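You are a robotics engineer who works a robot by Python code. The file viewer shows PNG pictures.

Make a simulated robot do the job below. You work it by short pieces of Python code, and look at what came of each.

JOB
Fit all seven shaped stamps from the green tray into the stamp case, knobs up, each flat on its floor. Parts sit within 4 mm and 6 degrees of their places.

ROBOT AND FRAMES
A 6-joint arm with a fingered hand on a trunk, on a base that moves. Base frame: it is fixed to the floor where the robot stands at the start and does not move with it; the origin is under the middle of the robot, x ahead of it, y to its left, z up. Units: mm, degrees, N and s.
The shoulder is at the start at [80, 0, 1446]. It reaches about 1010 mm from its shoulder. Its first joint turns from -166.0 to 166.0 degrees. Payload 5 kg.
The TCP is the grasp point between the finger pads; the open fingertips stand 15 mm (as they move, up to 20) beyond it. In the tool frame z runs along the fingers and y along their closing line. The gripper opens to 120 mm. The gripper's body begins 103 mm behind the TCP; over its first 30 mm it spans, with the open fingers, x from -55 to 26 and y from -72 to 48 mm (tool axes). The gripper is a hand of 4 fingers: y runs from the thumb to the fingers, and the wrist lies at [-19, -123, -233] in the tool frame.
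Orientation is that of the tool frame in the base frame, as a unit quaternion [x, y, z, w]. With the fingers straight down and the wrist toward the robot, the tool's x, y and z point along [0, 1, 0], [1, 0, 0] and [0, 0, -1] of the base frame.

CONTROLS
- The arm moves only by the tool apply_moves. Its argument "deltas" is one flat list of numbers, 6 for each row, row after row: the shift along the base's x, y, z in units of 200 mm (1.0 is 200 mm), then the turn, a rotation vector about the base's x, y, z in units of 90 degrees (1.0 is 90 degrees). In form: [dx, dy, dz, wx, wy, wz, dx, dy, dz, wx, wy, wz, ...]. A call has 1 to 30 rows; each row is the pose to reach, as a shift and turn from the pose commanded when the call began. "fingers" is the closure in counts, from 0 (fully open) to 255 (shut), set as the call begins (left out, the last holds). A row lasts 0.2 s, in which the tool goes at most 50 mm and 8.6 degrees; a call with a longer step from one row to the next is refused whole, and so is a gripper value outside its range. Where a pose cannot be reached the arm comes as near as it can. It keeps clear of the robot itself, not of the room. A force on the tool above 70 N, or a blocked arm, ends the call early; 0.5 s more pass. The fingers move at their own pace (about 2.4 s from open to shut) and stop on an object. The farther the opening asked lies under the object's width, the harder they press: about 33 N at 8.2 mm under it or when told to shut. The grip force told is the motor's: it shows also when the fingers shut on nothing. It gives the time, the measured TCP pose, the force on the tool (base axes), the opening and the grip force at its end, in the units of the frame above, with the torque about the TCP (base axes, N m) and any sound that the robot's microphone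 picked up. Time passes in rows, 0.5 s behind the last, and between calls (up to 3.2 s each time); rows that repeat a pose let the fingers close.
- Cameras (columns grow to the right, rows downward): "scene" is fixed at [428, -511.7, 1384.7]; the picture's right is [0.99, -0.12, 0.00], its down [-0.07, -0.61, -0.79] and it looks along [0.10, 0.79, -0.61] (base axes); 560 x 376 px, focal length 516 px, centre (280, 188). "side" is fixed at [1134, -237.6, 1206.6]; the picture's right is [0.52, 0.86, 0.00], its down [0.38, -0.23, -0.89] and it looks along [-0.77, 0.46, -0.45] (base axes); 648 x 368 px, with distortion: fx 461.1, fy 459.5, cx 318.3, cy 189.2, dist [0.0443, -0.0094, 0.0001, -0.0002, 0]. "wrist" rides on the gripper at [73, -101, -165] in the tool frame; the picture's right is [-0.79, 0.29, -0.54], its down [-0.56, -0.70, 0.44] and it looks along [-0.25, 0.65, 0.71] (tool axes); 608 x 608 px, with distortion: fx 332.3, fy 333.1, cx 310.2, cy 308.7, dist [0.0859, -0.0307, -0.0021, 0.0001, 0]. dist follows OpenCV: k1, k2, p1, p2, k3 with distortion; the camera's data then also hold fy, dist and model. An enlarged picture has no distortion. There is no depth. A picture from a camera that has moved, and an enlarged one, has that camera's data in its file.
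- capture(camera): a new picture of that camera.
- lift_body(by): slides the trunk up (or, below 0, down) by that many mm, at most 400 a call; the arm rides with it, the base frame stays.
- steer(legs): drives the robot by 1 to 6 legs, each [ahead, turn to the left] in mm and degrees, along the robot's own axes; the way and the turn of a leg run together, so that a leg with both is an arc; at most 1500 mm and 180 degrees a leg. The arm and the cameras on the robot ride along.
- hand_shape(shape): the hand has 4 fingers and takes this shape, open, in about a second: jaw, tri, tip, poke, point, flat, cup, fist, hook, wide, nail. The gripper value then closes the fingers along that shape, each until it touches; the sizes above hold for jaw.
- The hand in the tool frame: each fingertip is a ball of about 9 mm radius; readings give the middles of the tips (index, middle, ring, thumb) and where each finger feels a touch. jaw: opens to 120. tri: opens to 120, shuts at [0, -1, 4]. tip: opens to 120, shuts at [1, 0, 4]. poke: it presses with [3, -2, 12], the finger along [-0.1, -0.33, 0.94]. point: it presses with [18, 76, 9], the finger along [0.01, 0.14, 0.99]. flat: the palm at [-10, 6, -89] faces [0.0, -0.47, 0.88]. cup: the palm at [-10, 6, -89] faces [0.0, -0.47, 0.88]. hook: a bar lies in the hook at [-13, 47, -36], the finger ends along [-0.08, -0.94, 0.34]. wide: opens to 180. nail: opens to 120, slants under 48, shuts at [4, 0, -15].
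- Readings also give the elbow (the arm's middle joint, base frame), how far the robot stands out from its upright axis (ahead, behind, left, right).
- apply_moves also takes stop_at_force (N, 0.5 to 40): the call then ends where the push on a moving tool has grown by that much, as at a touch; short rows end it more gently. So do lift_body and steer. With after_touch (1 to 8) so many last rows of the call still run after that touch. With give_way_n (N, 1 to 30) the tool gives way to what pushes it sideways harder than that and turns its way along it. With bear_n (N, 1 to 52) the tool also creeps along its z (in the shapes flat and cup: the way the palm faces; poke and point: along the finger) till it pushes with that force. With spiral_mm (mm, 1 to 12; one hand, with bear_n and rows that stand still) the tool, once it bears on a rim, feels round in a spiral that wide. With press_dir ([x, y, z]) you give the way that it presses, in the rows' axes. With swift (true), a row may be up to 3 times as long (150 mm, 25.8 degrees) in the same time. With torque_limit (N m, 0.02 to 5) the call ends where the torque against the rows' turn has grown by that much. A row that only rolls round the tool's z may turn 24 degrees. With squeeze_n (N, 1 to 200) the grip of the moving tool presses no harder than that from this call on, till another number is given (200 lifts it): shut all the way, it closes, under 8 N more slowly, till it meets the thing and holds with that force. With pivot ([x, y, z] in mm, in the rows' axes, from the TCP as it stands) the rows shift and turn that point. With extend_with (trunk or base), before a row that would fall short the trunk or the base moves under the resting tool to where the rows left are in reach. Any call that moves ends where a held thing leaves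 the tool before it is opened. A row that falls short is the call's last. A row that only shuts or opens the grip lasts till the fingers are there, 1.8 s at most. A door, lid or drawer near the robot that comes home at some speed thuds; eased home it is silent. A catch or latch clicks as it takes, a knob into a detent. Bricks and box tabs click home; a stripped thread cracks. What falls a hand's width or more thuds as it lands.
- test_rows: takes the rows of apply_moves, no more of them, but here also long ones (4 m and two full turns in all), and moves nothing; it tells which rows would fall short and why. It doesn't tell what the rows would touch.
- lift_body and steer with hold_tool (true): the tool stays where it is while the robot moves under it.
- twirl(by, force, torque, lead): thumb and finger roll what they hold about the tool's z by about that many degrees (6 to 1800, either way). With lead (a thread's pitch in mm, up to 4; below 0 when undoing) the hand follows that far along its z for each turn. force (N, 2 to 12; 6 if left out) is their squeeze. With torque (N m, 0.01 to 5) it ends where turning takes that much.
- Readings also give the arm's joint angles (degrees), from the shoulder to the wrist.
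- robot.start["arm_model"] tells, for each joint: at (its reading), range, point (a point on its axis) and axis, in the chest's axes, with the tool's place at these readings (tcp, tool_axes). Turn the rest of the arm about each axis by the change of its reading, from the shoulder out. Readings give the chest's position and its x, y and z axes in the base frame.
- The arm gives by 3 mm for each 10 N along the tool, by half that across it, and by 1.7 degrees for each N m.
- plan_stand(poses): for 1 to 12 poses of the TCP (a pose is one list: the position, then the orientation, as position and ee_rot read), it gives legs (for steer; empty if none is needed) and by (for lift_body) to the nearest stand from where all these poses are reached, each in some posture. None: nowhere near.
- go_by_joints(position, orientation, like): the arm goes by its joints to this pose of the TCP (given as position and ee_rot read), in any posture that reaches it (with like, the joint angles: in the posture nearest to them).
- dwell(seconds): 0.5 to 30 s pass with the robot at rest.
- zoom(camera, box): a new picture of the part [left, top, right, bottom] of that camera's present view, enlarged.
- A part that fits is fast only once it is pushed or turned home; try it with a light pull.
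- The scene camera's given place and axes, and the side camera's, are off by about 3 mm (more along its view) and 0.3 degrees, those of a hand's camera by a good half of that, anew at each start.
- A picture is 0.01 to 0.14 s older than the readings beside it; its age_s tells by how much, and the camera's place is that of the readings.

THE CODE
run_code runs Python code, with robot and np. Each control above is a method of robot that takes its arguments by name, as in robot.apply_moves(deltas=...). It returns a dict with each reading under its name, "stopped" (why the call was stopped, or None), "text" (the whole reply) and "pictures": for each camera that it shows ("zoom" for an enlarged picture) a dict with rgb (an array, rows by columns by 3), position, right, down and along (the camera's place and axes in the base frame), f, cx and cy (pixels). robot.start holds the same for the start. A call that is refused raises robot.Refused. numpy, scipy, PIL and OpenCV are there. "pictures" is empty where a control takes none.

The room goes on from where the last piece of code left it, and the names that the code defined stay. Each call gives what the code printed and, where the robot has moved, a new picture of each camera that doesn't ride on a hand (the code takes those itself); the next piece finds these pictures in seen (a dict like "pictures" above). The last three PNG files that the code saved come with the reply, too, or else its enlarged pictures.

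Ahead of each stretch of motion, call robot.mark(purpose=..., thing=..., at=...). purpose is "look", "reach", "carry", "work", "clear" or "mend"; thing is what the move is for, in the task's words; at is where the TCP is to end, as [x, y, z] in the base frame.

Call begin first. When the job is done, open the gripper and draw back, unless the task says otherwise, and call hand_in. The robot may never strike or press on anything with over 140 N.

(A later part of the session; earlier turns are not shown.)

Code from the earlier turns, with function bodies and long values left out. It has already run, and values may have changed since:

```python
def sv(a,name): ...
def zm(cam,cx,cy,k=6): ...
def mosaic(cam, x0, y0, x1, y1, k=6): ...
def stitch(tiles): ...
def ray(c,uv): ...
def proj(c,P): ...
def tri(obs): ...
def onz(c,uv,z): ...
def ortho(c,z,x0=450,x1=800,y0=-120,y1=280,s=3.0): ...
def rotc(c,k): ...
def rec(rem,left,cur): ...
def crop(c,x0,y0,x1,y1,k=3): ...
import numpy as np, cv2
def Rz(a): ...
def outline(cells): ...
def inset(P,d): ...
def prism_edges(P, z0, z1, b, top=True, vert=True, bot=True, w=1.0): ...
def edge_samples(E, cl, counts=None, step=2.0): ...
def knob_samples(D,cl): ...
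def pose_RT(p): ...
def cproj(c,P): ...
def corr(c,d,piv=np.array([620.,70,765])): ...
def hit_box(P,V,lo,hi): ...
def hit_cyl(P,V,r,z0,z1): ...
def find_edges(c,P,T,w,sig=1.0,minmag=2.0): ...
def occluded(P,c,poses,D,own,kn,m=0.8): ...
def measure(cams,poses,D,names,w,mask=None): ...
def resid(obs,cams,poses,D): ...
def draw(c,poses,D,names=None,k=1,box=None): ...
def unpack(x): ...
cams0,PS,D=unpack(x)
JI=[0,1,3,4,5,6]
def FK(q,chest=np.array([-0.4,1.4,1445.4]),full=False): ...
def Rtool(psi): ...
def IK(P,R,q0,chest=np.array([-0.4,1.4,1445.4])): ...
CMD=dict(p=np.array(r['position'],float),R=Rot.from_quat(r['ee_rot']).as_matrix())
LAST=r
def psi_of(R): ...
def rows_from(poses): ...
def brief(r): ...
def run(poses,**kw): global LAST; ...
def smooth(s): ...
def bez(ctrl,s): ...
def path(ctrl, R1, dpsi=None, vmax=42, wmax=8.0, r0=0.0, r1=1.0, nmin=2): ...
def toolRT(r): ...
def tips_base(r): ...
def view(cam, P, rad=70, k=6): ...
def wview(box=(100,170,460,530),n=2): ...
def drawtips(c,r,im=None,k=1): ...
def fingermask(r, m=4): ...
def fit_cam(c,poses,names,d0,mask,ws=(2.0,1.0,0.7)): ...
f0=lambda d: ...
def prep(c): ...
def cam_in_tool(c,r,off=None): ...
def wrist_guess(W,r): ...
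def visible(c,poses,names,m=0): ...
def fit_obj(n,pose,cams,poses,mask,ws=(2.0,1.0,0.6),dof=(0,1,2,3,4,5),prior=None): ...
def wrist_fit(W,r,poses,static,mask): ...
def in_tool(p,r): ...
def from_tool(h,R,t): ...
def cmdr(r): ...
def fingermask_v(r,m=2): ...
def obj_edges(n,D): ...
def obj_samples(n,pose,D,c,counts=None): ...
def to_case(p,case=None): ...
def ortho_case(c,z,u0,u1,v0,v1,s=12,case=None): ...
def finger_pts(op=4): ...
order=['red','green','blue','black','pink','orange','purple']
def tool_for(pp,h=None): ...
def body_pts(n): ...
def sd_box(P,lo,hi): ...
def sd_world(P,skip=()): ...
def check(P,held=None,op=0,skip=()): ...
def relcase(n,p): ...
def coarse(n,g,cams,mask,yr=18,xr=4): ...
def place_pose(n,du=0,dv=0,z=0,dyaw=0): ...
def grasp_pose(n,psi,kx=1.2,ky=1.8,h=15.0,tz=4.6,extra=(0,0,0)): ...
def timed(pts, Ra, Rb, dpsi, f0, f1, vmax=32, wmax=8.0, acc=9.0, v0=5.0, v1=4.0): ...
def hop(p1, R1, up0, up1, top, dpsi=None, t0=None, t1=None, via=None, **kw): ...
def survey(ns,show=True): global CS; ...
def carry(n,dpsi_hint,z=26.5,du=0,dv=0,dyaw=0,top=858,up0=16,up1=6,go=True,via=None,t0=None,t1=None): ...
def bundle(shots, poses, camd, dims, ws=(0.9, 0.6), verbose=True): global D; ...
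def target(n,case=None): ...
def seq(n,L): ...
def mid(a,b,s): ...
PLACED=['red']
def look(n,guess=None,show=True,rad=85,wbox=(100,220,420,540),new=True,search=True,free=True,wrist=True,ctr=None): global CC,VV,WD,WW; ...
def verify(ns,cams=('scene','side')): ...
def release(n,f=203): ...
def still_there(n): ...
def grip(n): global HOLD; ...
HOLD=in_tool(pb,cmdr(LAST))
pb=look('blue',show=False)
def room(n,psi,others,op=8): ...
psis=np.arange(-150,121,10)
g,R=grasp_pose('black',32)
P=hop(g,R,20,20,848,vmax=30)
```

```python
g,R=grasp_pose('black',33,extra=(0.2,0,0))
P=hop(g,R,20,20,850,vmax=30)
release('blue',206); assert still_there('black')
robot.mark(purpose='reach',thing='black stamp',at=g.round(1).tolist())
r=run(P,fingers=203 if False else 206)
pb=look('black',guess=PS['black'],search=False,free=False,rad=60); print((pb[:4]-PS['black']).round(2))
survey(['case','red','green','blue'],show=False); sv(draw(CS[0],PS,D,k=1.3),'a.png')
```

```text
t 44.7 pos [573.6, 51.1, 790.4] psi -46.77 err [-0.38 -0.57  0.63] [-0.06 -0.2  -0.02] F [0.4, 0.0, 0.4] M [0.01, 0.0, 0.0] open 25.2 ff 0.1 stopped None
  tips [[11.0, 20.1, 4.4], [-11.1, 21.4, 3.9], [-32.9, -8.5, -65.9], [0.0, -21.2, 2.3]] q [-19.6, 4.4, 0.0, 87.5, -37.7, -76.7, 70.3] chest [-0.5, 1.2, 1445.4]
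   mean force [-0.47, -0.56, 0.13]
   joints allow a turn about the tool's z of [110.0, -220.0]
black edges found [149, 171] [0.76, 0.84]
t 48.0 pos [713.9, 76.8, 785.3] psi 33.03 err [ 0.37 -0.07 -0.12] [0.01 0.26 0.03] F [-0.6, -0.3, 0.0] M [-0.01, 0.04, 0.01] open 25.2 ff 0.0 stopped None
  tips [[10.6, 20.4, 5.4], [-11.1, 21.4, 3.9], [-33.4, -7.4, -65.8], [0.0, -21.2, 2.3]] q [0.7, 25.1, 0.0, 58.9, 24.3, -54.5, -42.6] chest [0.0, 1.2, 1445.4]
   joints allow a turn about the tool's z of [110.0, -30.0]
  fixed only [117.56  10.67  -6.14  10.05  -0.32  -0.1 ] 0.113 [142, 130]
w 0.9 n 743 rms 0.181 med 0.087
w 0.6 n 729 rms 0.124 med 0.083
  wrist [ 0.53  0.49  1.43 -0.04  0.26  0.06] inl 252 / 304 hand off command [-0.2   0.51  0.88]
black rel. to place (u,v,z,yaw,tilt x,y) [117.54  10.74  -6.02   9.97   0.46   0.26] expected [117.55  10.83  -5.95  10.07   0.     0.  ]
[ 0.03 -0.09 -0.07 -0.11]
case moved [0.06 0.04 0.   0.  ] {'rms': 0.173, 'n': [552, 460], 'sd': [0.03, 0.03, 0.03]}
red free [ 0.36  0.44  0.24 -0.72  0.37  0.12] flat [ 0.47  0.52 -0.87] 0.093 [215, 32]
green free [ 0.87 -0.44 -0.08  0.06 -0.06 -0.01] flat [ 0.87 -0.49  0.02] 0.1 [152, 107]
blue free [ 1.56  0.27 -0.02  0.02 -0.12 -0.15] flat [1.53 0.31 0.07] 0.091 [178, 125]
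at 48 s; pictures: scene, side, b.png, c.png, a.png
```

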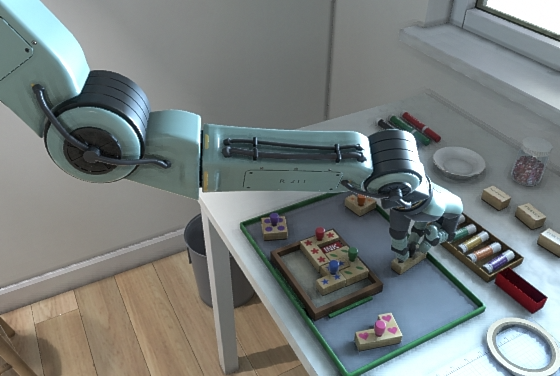

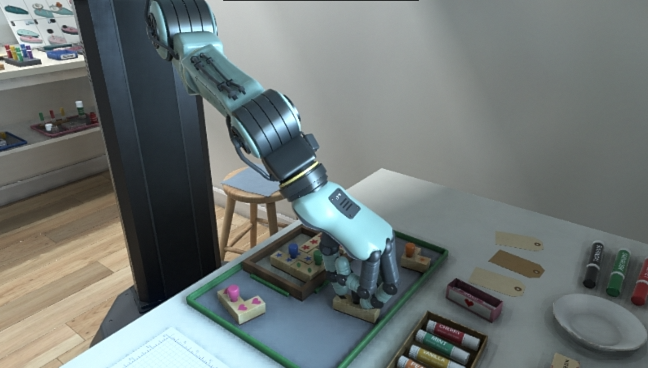

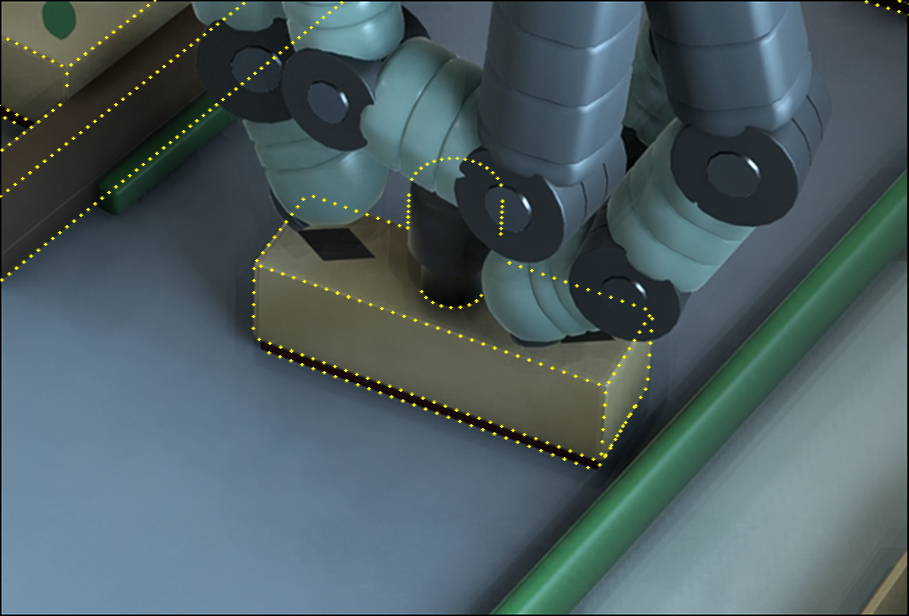

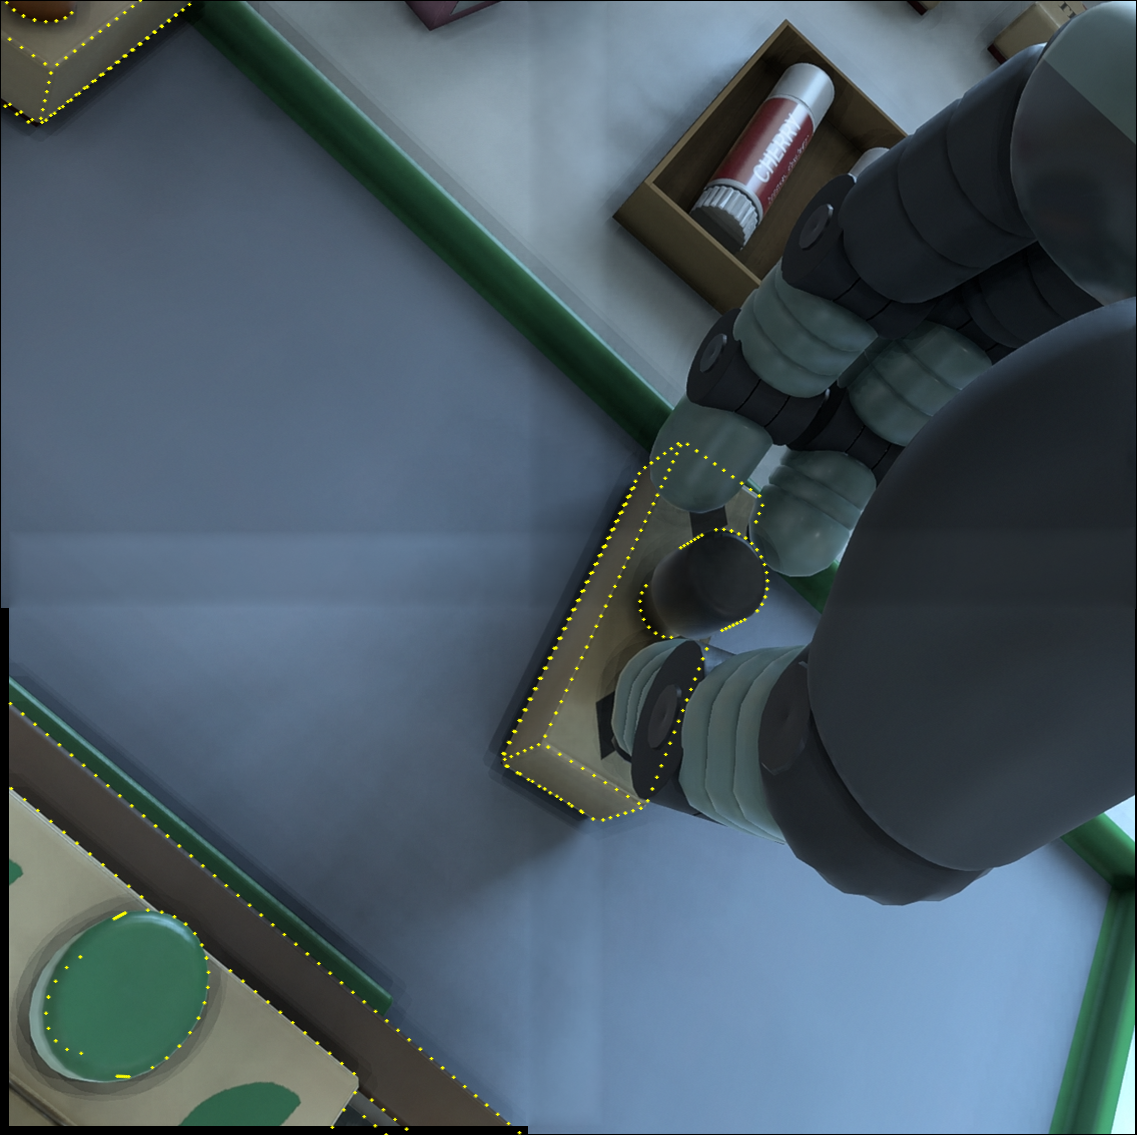

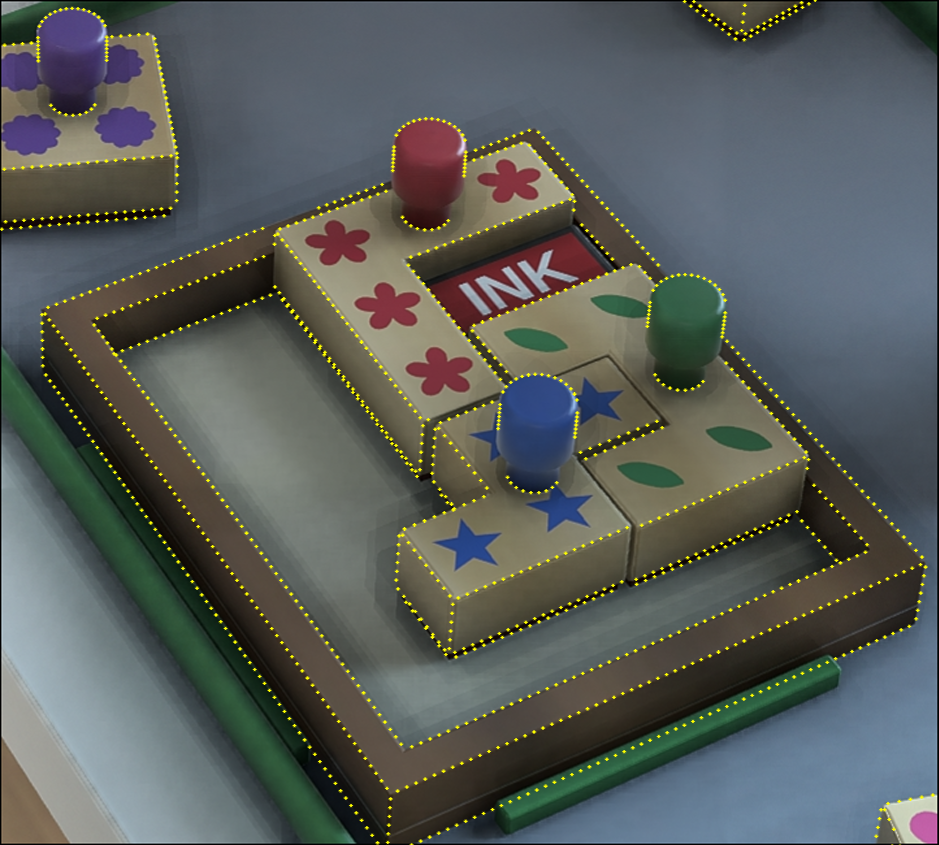

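```python
def grip(n,f=242,sq=24):
    global HOLD
    robot.mark(purpose='reach',thing=n+' stamp',at=CMD['p'].round(1).tolist())
    r=run([(CMD['p'].copy(),CMD['R'].copy())],fingers=f,squeeze_n=sq)
    pb=look(n,guess=PS[n],free=False,show=False,rad=60); print('moved',(pb[:4]-PS[n]).round(2),pb[4:].round(2))
    HOLD=in_tool(pb,cmdr(LAST)); print('knob in tool',(HOLD[0]+HOLD[1]@[0,0,D['H']+15]).round(2))
    sv(draw(CC[2],dict(PS,**{n:pb}),D),'c.png'); return pb
pb=grip('black')
P=carry('black',-10,du=-2,dv=-3,dyaw=-1,top=858,up0=22,up1=6,z=24,via=np.array([660,25,858.]))
```

```text
t 49.5 pos [714.0, 76.8, 785.2] psi 32.87 err [ 0.47 -0.07 -0.22] [ 0.1  -0.05 -0.13] F [0.6, 0.9, 0.9] M [0.05, 0.01, -0.03] open 9.2 ff 15.1 stopped None
  tips [[12.2, 10.0, 3.8], [-10.7, 11.0, 5.0], [-33.1, -8.1, -70.9], [0.1, -13.8, 1.7]] q [0.7, 25.1, 0.0, 58.7, 24.3, -54.4, -42.6] chest [-0.4, 1.2, 1445.4]
   mean force [-0.04, 0.1, 0.12]
   touch [[6.2, 6.1, 3.8], [-5.3, 6.7, 3.2], None, [0.3, -5.7, 3.3]]
   joints allow a turn about the tool's z of [110.0, -30.0]
  coarse [np.float64(-0.834), np.float64(-0.834), np.float64(-0.834), np.float64(-0.834), np.float64(-0.834), np.float64(-0.831)] [718.9  74.5 747.7  30.   -2.3   2.6]
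  fixed only [117.05   8.77  -4.27   8.71  -2.16   2.14] 0.073 [118, 130]
w 0.9 n 700 rms 0.173 med 0.055
w 0.6 n 688 rms 0.139 med 0.051
  wrist [ 0.57  1.17  1.57 -0.21  0.24 -0.02] inl 225 / 271 hand off command [-0.11  0.52  1.08]
black rel. to place (u,v,z,yaw,tilt x,y) [117.02   8.84  -4.3    8.75  -1.93   2.34] expected [117.48  10.81  -5.95  10.07   0.     0.  ]
moved [ 0.27 -2.01  1.65 -1.33] [-1.93  2.34]
knob in tool [-0.53  2.93  3.  ]
11 rows; psi 23.2 turn -9.8 apex 852.0
clear cas:42 cas:42 cas:42 cas:44 gre:41 gre:38 blu:36 blu:25 blu:18 gre:11 gre:5
every row is in reach
at 49 s; pictures: scene, side, c.png
```

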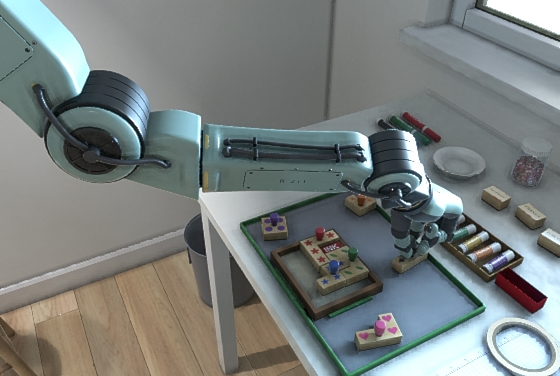

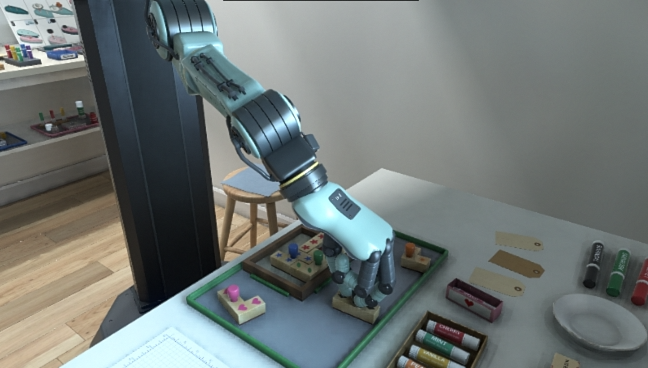

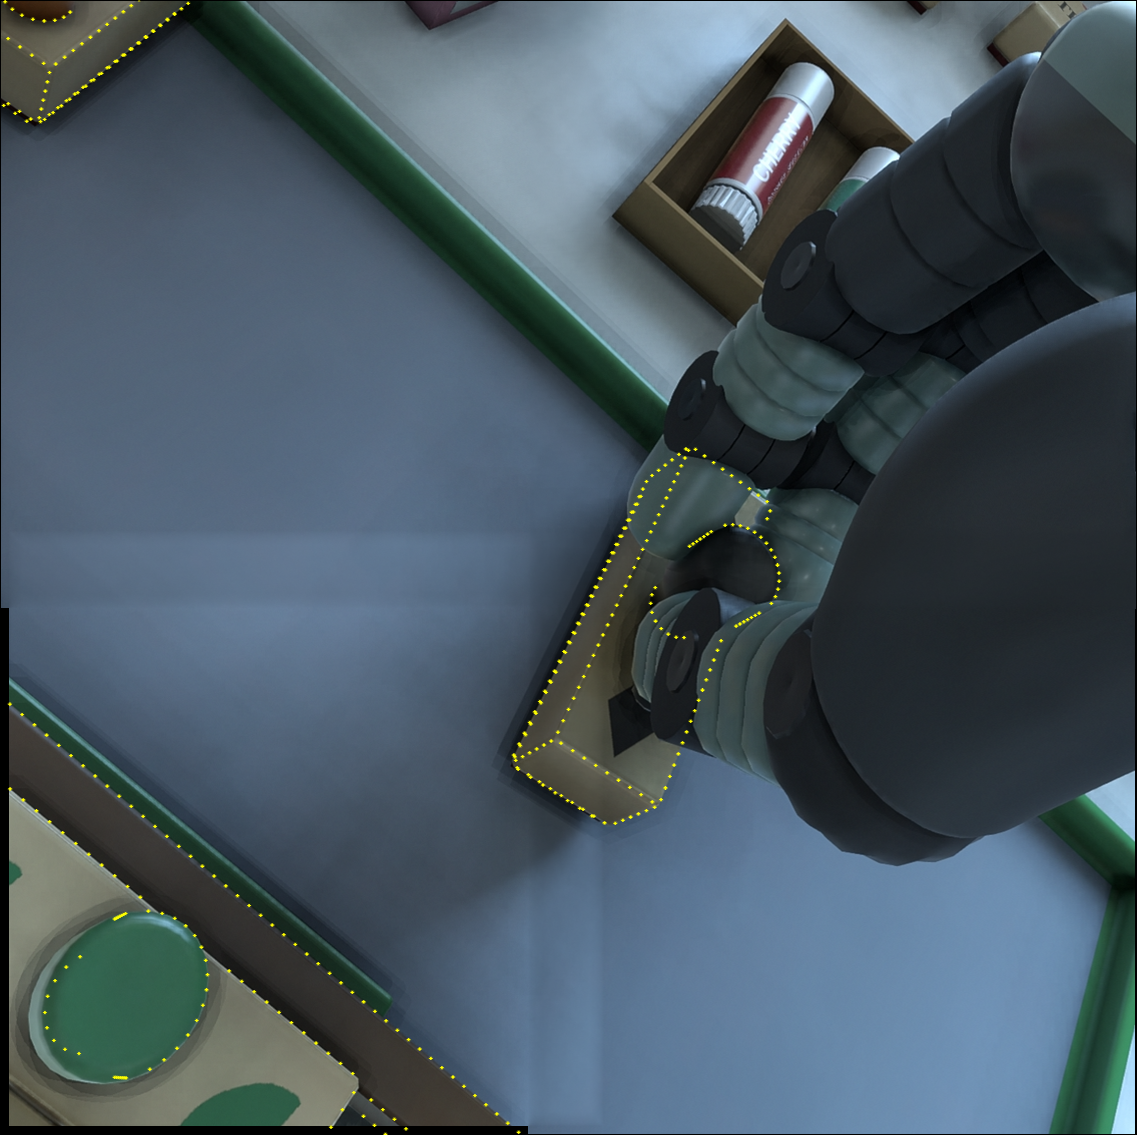

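```python
robot.mark(purpose='carry',thing='black stamp',at=tool_for(target('black'))[0].round(1).tolist())
r=run(P)
pb=look('black')
```

```text
t 52.2 pos [604.8, 23.1, 812.0] psi 23.40 err [ 0.01  0.38 -1.61] [-0.    0.13  0.16] F [-0.5, -0.4, -0.1] M [0.02, -0.02, -0.01] open 6.8 ff 5.4 stopped None
  tips [[9.7, 9.2, 4.6], [-11.3, 12.1, 4.5], [-32.6, -4.8, -76.3], [0.9, -14.5, 2.9]] q [6.9, 4.4, 0.0, 91.4, 21.8, -61.9, -34.6] chest [-0.5, 1.3, 1445.4]
   touch [[4.7, 6.0, 5.6], [-6.0, 7.0, 5.2], None, [-0.4, -5.6, 3.9]]
   joints allow a turn about the tool's z of [190.0, -150.0]
  coarse [np.float64(-0.792), np.float64(-0.792), np.float64(-0.792), np.float64(-0.792), np.float64(-0.792), np.float64(-0.792)] [610.5  22.3 773.4  10.9   2.8   0.6]
  fixed only [-2.98 -1.53 21.19 -9.98  1.76  0.24] 0.104 [130, 134]
w 0.9 n 2458 rms 0.15 med 0.059
w 0.6 n 2439 rms 0.127 med 0.057
  wrist [ 0.05  1.82  0.12 -0.28  0.36  0.23] inl 730 / 945 hand off command [-0.84  1.56 -0.55]
  case moved [-0.01 -0.04  0.   -0.03]
  placed {'red': [0.47, 0.71, -0.77], 'green': [0.9, -0.4, -0.01], 'blue': [1.56, 0.31, 0.02]}
black rel. to place (u,v,z,yaw,tilt x,y) [-3.01 -1.49 21.28 -9.77  2.03  0.51] expected [-1.94 -2.95 24.   -0.97 -0.    0.  ]
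at 52 s; pictures: scene, side, a.png, b.png, c.png
```

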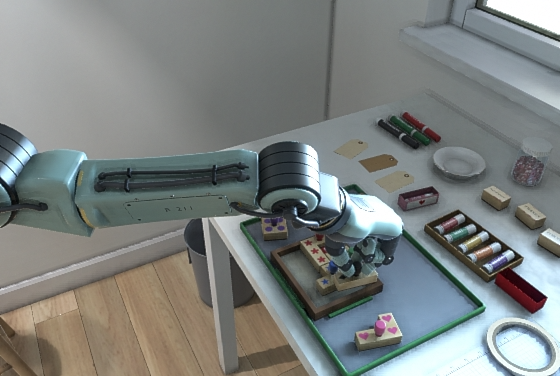

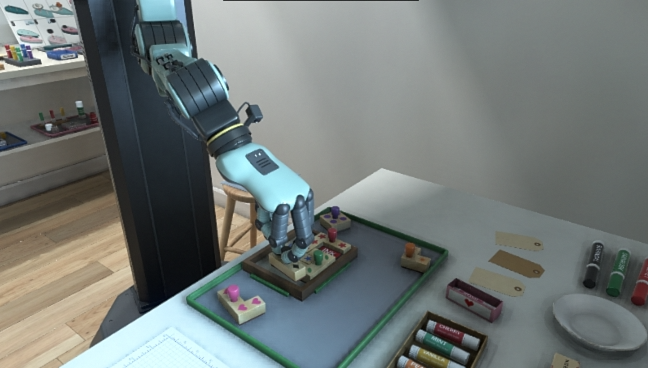

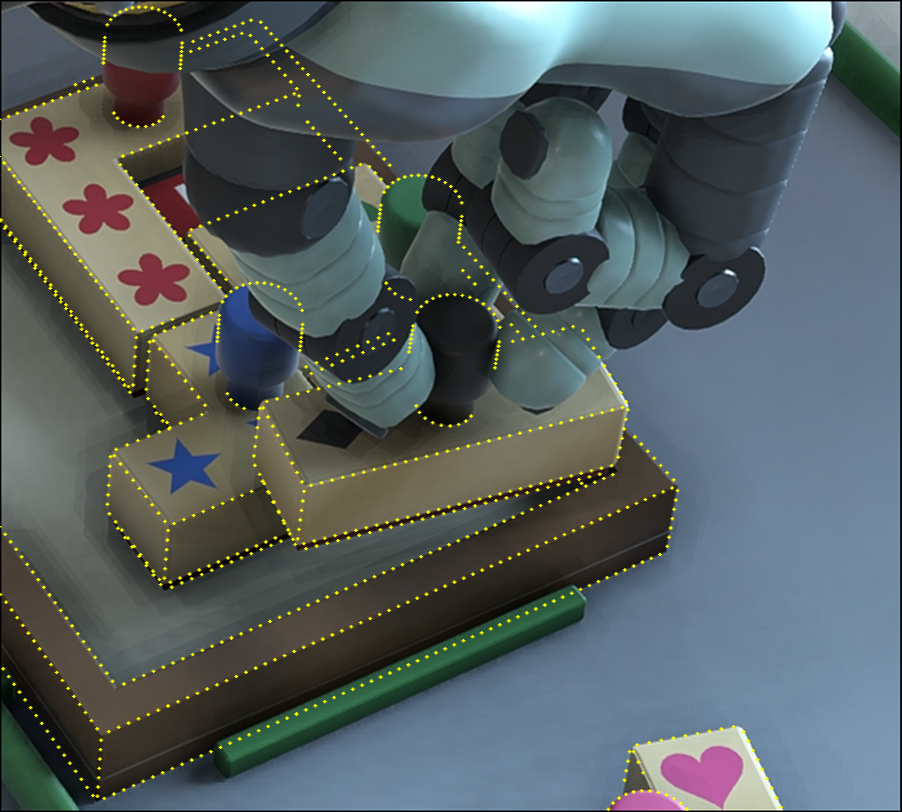

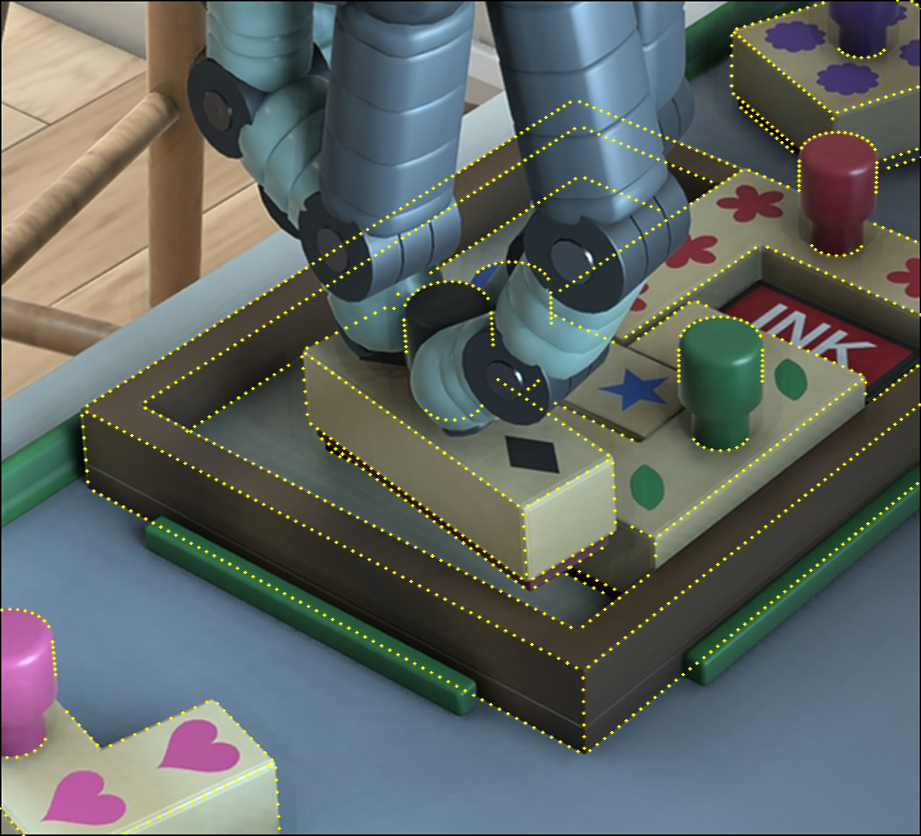

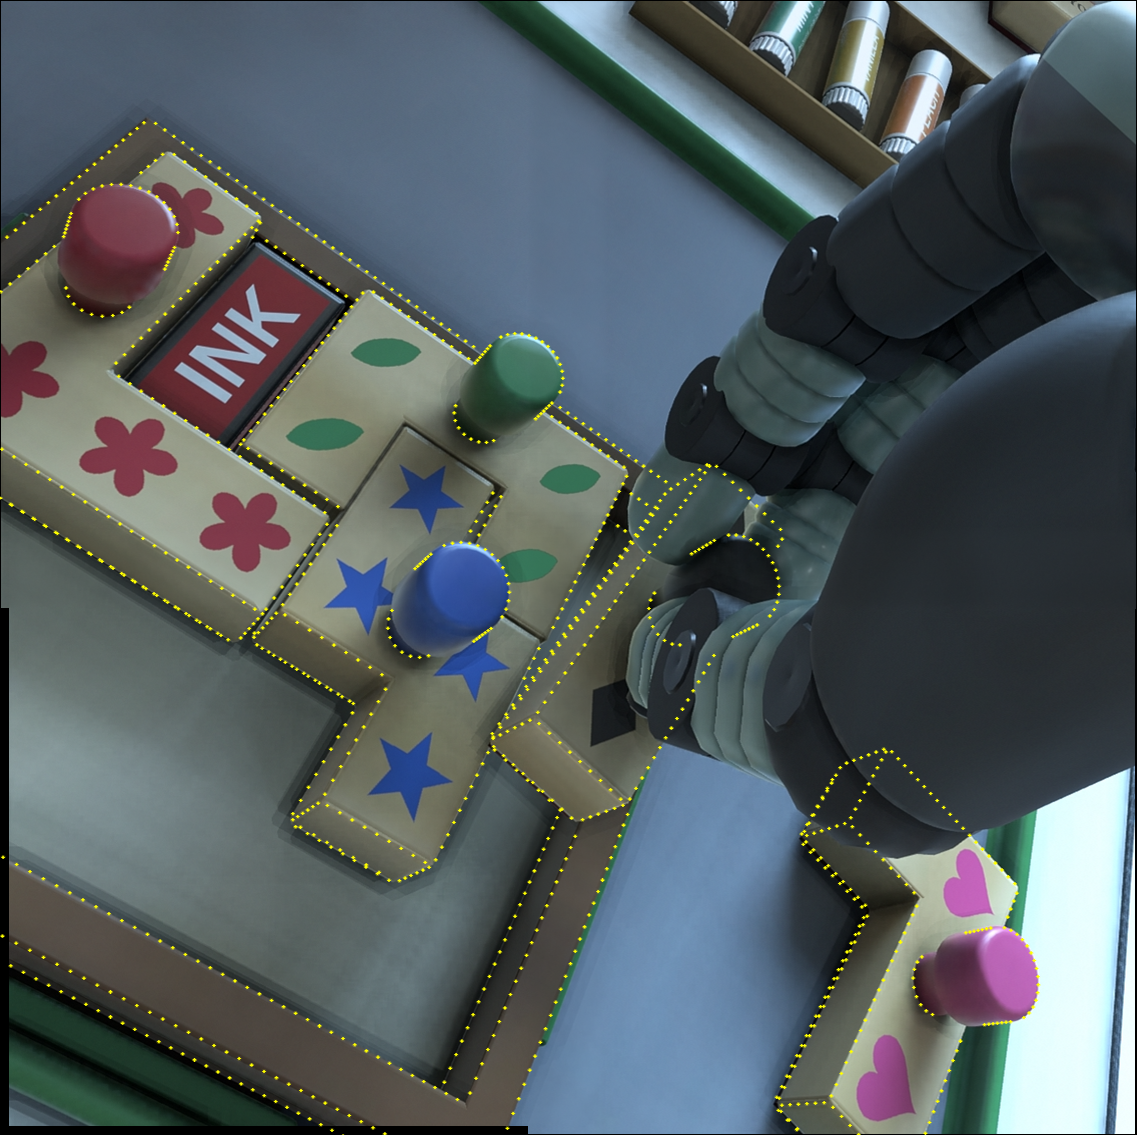

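```python
HOLD=in_tool(pb,cmdr(LAST))
S_=seq('black',[(-2,-2.6,21.5,0),(-1.5,-2.4,15.3,0)])
P=[mid((CMD['p'],CMD['R']),S_[0],0.55)]+S_
r=run(P,stop_at_force=4)
pb=look('black')
```

```text
t 53.3 pos [605.8, 23.4, 806.1] psi 32.90 err [-0.44 -0.12 -1.55] [-0.01  0.32 -0.21] F [-0.2, 0.1, -0.4] M [-0.01, 0.01, -0.01] open 8.2 ff 7.2 stopped None
  tips [[11.8, 8.9, 4.0], [-11.3, 12.1, 4.5], [-32.4, -4.7, -76.5], [0.0, -14.3, 3.3]] q [8.1, 6.3, 0.0, 88.3, 26.3, -64.5, -46.5] chest [-0.4, 1.1, 1445.4]
   touch [[5.8, 5.5, 4.8], [-8.0, 6.9, 3.9], None, [-0.2, -5.6, 3.6]]
   joints allow a turn about the tool's z of [190.0, -130.0]
  coarse [np.float64(-0.801), np.float64(-0.801), np.float64(-0.801), np.float64(-0.801), np.float64(-0.8), np.float64(-0.797)] [611.6  21.3 768.   21.3   0.9   1.4]
  fixed only [-2.29 -2.99 15.75  0.58 -0.51  0.94] 0.098 [130, 143]
w 0.9 n 2432 rms 0.156 med 0.062
w 0.6 n 2414 rms 0.126 med 0.059
  wrist [ 0.35  1.43  0.7  -0.24  0.4  -0.09] inl 741 / 970 hand off command [-0.75  0.56 -0.18]
  case moved [-0.08 -0.    0.    0.05]
  placed {'red': [0.58, 0.66, -0.81], 'green': [0.93, -0.46, -0.05], 'blue': [1.59, 0.25, -0.06]}
black rel. to place (u,v,z,yaw,tilt x,y) [-2.31 -3.07 15.84  0.69 -0.36  1.2 ] expected [-1.48 -2.44 15.3  -0.05  0.    0.  ]
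at 53 s; pictures: scene, side, a.png, b.png, c.png
```

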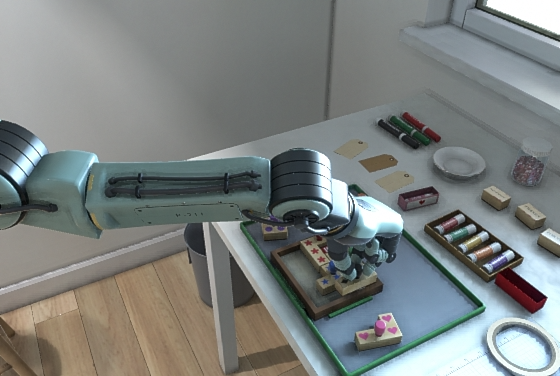

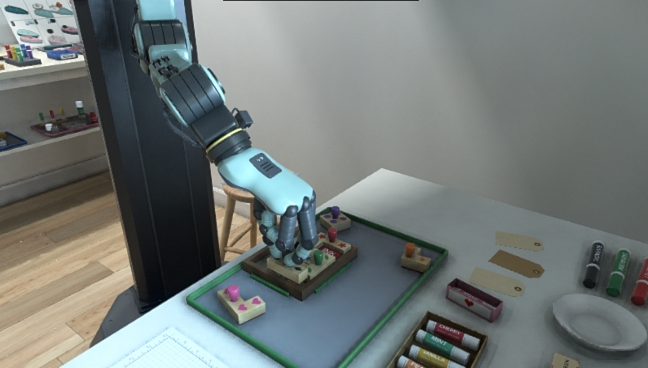

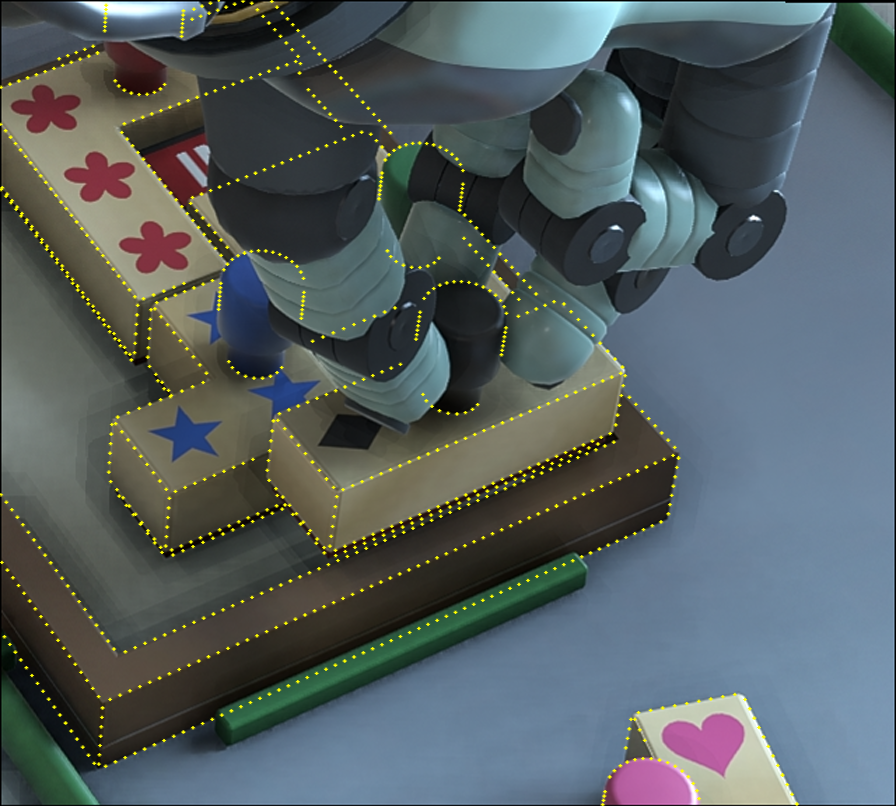

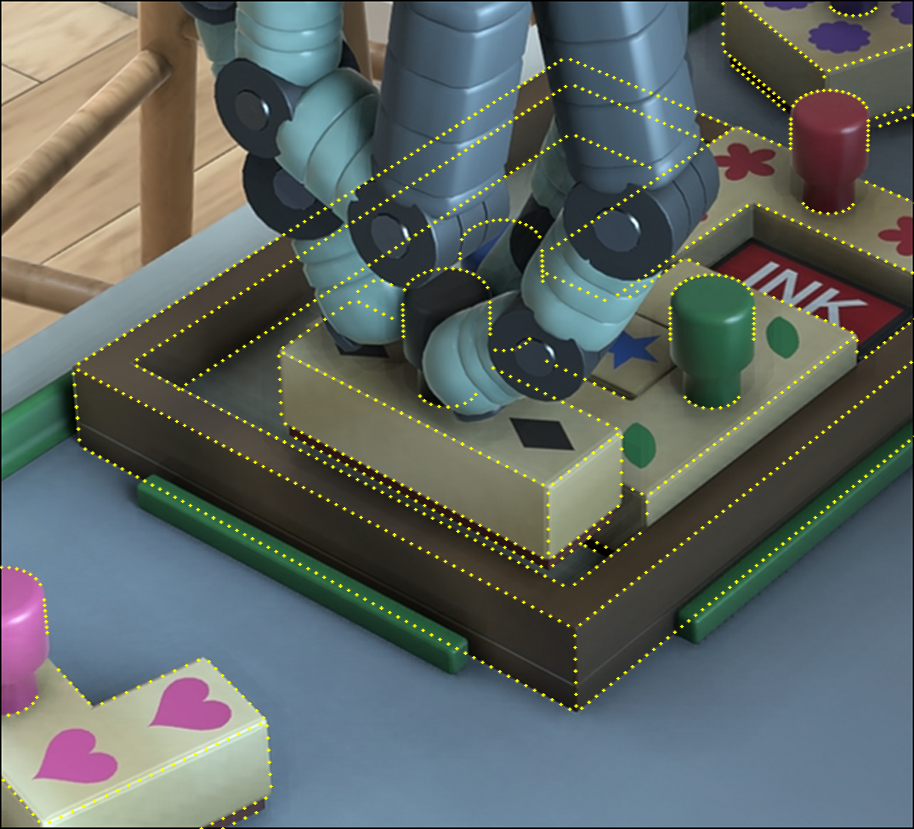

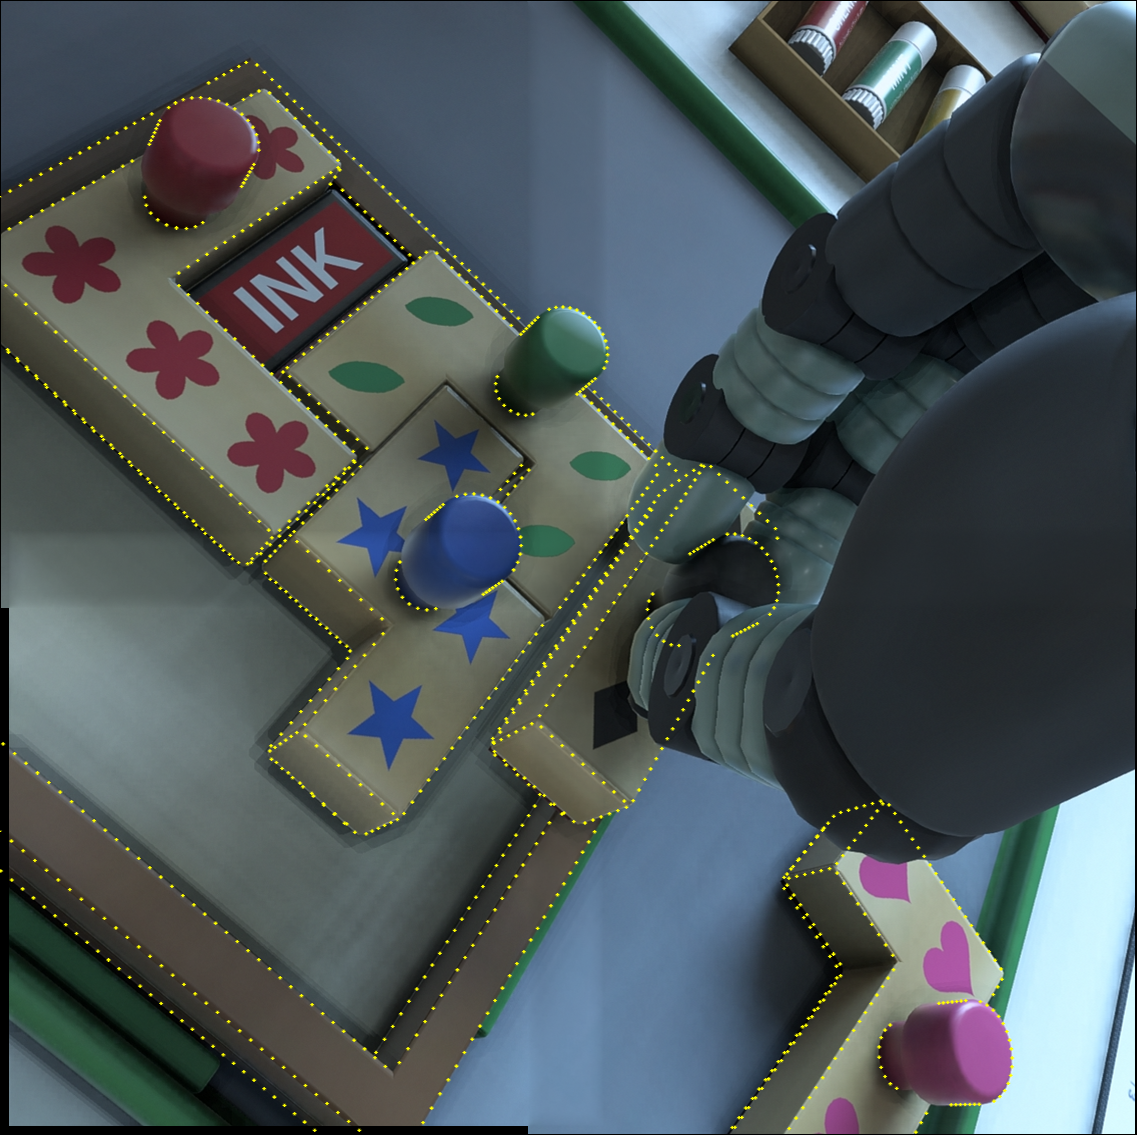

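```python
HOLD=in_tool(pb,cmdr(LAST))
P=seq('black',[(-1.3,0.5,14.6,0),(-1.2,0.6,11.5,0),(-1.1,0.5,8,0),(-0.4,0.2,4,0),(0.6,0.0,1.2,0),(0.8,0,-0.4,0)])
r=run(P,stop_at_force=4)
pb=look('black',show=False); sv(draw(CC[2],dict(PS,black=pb),D),'c.png'); sv(draw(CC[1],dict(PS,black=pb),D,k=1.4),'b.png')
```

```text
t 55.0 pos [606.6, 27.1, 790.9] psi 32.36 err [-0.62 -0.17 -0.47] [ 0.22  0.16 -0.07] F [-0.4, -1.7, 1.7] M [0.0, 0.05, -0.04] open 6.3 ff 3.5 stopped None
  tips [[12.1, 9.1, 4.7], [-11.4, 13.6, 5.3], [-33.1, -5.8, -77.6], [0.1, -15.1, 4.1]] q [7.8, 5.8, 0.0, 85.8, 27.7, -60.3, -47.9] chest [-0.7, 1.2, 1445.4]
   touch [[5.0, 5.0, 4.5], [-6.5, 6.6, 4.5], None, [0.4, -6.1, 3.8]]
   joints allow a turn about the tool's z of [190.0, -120.0]
  coarse [np.float64(-0.733), np.float64(-0.733), np.float64(-0.733), np.float64(-0.733), np.float64(-0.733), np.float64(-0.731)] [613.9  24.5 752.1  20.7  -1.7  -0.6]
  fixed only [ 0.82 -0.23  0.43  0.29  0.3  -0.01] 0.106 [58, 40]
w 0.9 n 2013 rms 0.148 med 0.057
w 0.6 n 2026 rms 0.122 med 0.052
  wrist [0.39 0.88 1.45 0.02 0.36 0.05] inl 659 / 870 hand off command [-0.56  1.06  0.6 ]
  case moved [ 0.1   0.01  0.   -0.03]
  placed {'red': [0.49, 0.75, -0.79], 'green': [0.82, 0.16, -0.22], 'blue': [1.55, 0.32, 0.07]}
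black rel. to place (u,v,z,yaw,tilt x,y) [ 0.87 -0.16  0.3   0.21  0.05 -0.18] expected [ 0.73  0.04 -0.4   0.03 -0.    0.  ]
at 55 s; pictures: scene, side, c.png, b.png
```

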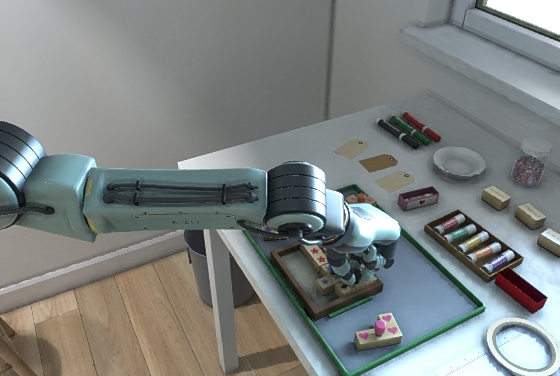

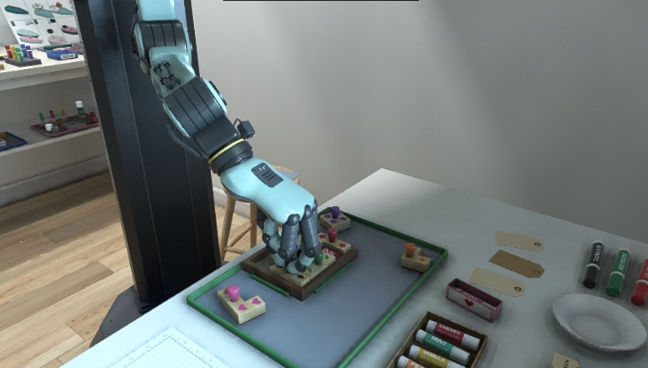

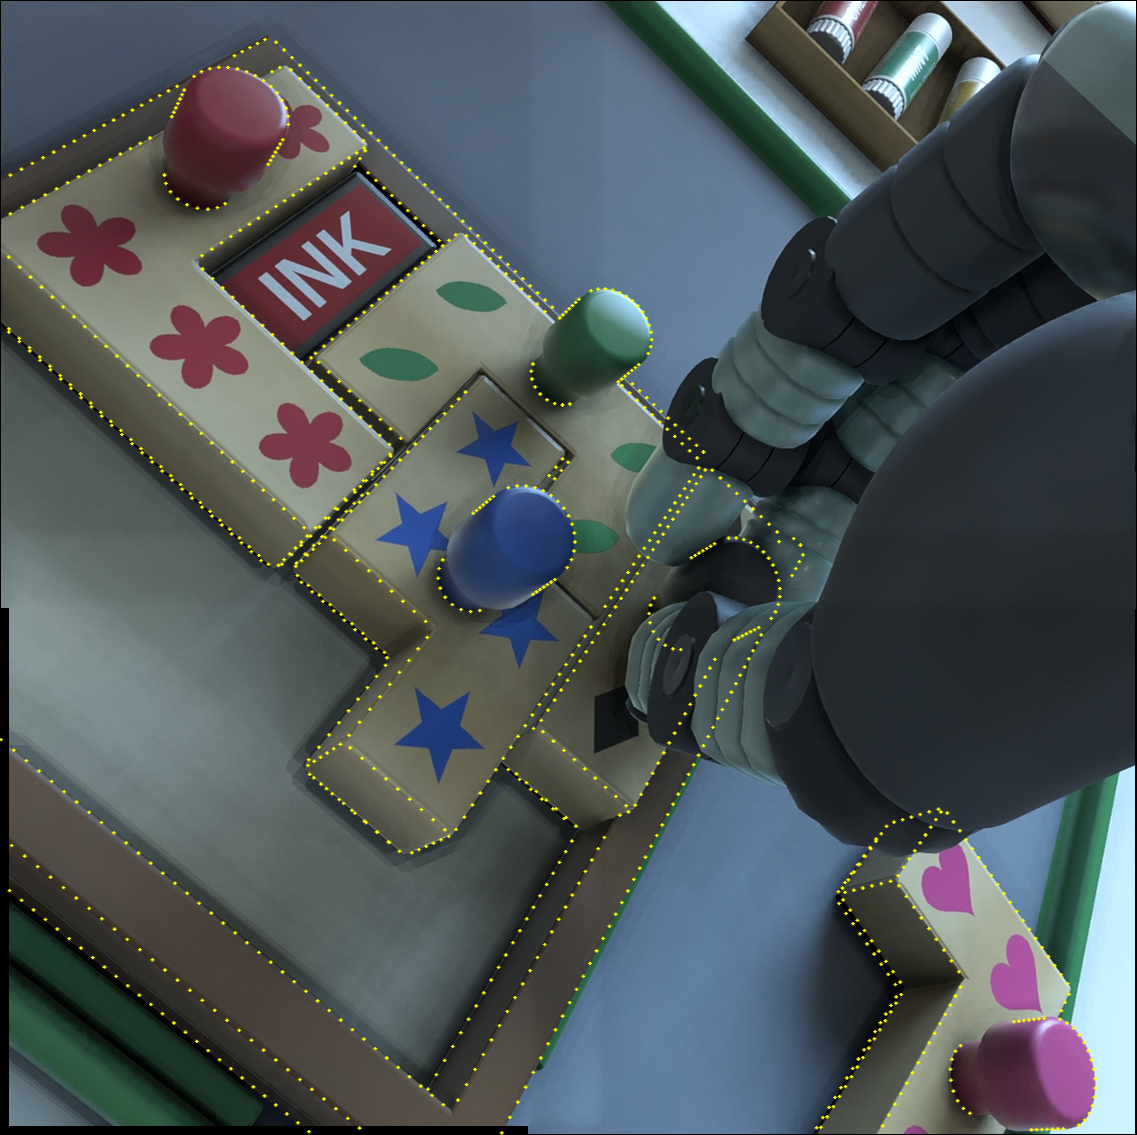

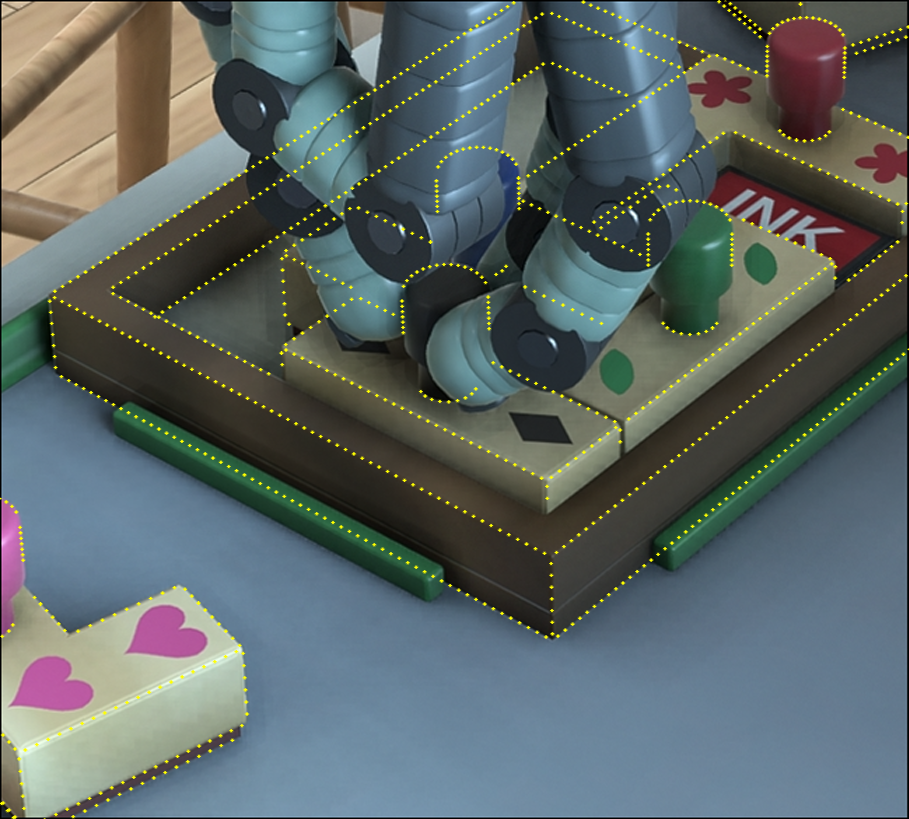

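```python
PS['black']=np.r_[pb[:2],target('black')[2],pb[3]]; PLACED.append('black')
psis=np.arange(-150,131,10); print('      ',psis)
for od in(['orange','purple','pink'],['orange','pink','purple']):
    for i,n in enumerate(od):
        print(n.ljust(7),np.array([room(n,p,[target(o) for o in PLACED+od[:i]]) for p in psis]).round(0).astype(int))
qn=np.array(LAST['joint angles'])[JI]
def ikpath(P,psi):
    q=qn.copy()
    for s in np.linspace(0,1,12): q,e=IK(CMD['p']*(1-s)+s*P,Rtool(32*(1-s)+s*psi),q)
    return q.round(0),round(e,1)
for psi in(-60,-70,-75,-80,-85): print('pick',psi,ikpath(grasp_pose('orange',psi)[0],psi))
for psi in(85,95,105,115,-140,-150): print('place',psi,ikpath(target('orange')[:3]+[-4,2,39],psi))
for psi in(65,75,85,-130,-120): print('purple',psi,ikpath(target('purple')[:3]+[-4,2,39],psi))
verify(['orange'])
```

```text
[-150 -140 -130 -120 -110 -100  -90  -80  -70  -60  -50  -40  -30  -20  -10    0   10   20   30   40   50   60   70   80   90  100  110  120  130]
orange  [ 20  17  14  12  12   9   5   0  -5  -9  -9  -8  -7  -9 -10  -7  -2   3   7   7   5   5   6   4   5   8   3  -2  -5]
purple  [  7   8  10   6   3  -1  -5 -10 -10 -10  -7 -10 -10 -10  -7  -3   1   0   2   1  -1   0   5   6   2  -3  -7 -10 -10]
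pink    [-2 -1  1  5  2  1  2  4  9 13 18 18 14 10  4 -1 -6 -7 -6 -5 -7 -7 -6 -4 -4 -6 -6 -1  5]
orange  [ 20  17  14  12  12   9   5   0  -5  -9  -9  -8  -7  -9 -10  -7  -2   3   7   7   5   5   6   4   5   8   3  -2  -5]
pink    [-2 -1  1  5  2  1  2  4  9 13 18 18 14 10  4 -1 -6 -7 -6 -5 -7 -7 -6 -4 -4 -6 -6 -1  5]
purple  [  7   8  10   6   3  -1  -5 -10 -10 -10  -7 -10 -10 -10  -7  -3   1   0   2   1  -1   0   5   6   2  -3  -7 -10 -10]
pick -60 (array([-32.,  38.,  37., -38., -79., 101.]), np.float64(0.0))
pick -70 (array([-32.,  50.,  12., -38., -75., 117.]), np.float64(0.5))
pick -75 (array([-32.,  50.,  12., -36., -76., 120.]), np.float64(6.4))
pick -80 (array([-32.,  51.,  12., -35., -77., 123.]), np.float64(12.1))
pick -85 (array([-31.,  51.,  12., -33., -79., 127.]), np.float64(17.7))
place 85 (array([  6.,  14.,  76.,  37., -91., -91.]), np.float64(0.0))
place 95 (array([  6.,  17.,  72.,  36., -96., -99.]), np.float64(0.0))
place 105 (array([   5.,   21.,   67.,   35., -100., -107.]), np.float64(0.0))
place 115 (array([   3.,   24.,   62.,   33., -103., -116.]), np.float64(0.0))
place -140 (array([ -17.,   31.,   50.,  -15., -115.,  155.]), np.float64(0.0))
place -150 (array([ -15.,   33.,   46.,  -10., -115.,  164.]), np.float64(0.0))
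purple 65 (array([  3.,   4.,  89.,  35., -80., -70.]), np.float64(0.0))
purple 75 (array([  3.,   7.,  86.,  36., -85., -79.]), np.float64(0.0))
purple 85 (array([  3.,  10.,  81.,  37., -90., -88.]), np.float64(0.0))
purple -130 (array([ -22.,   26.,   58.,  -18., -117.,  148.]), np.float64(0.0))
purple -120 (array([ -24.,   23.,   63.,  -23., -115.,  139.]), np.float64(0.0))
orange shift [ 0.04  0.11  0.   -0.04] {'rms': 0.102, 'n': [174], 'sd': [0.05, 0.05, 0.14]}
at 55 s; pictures: v.png
```

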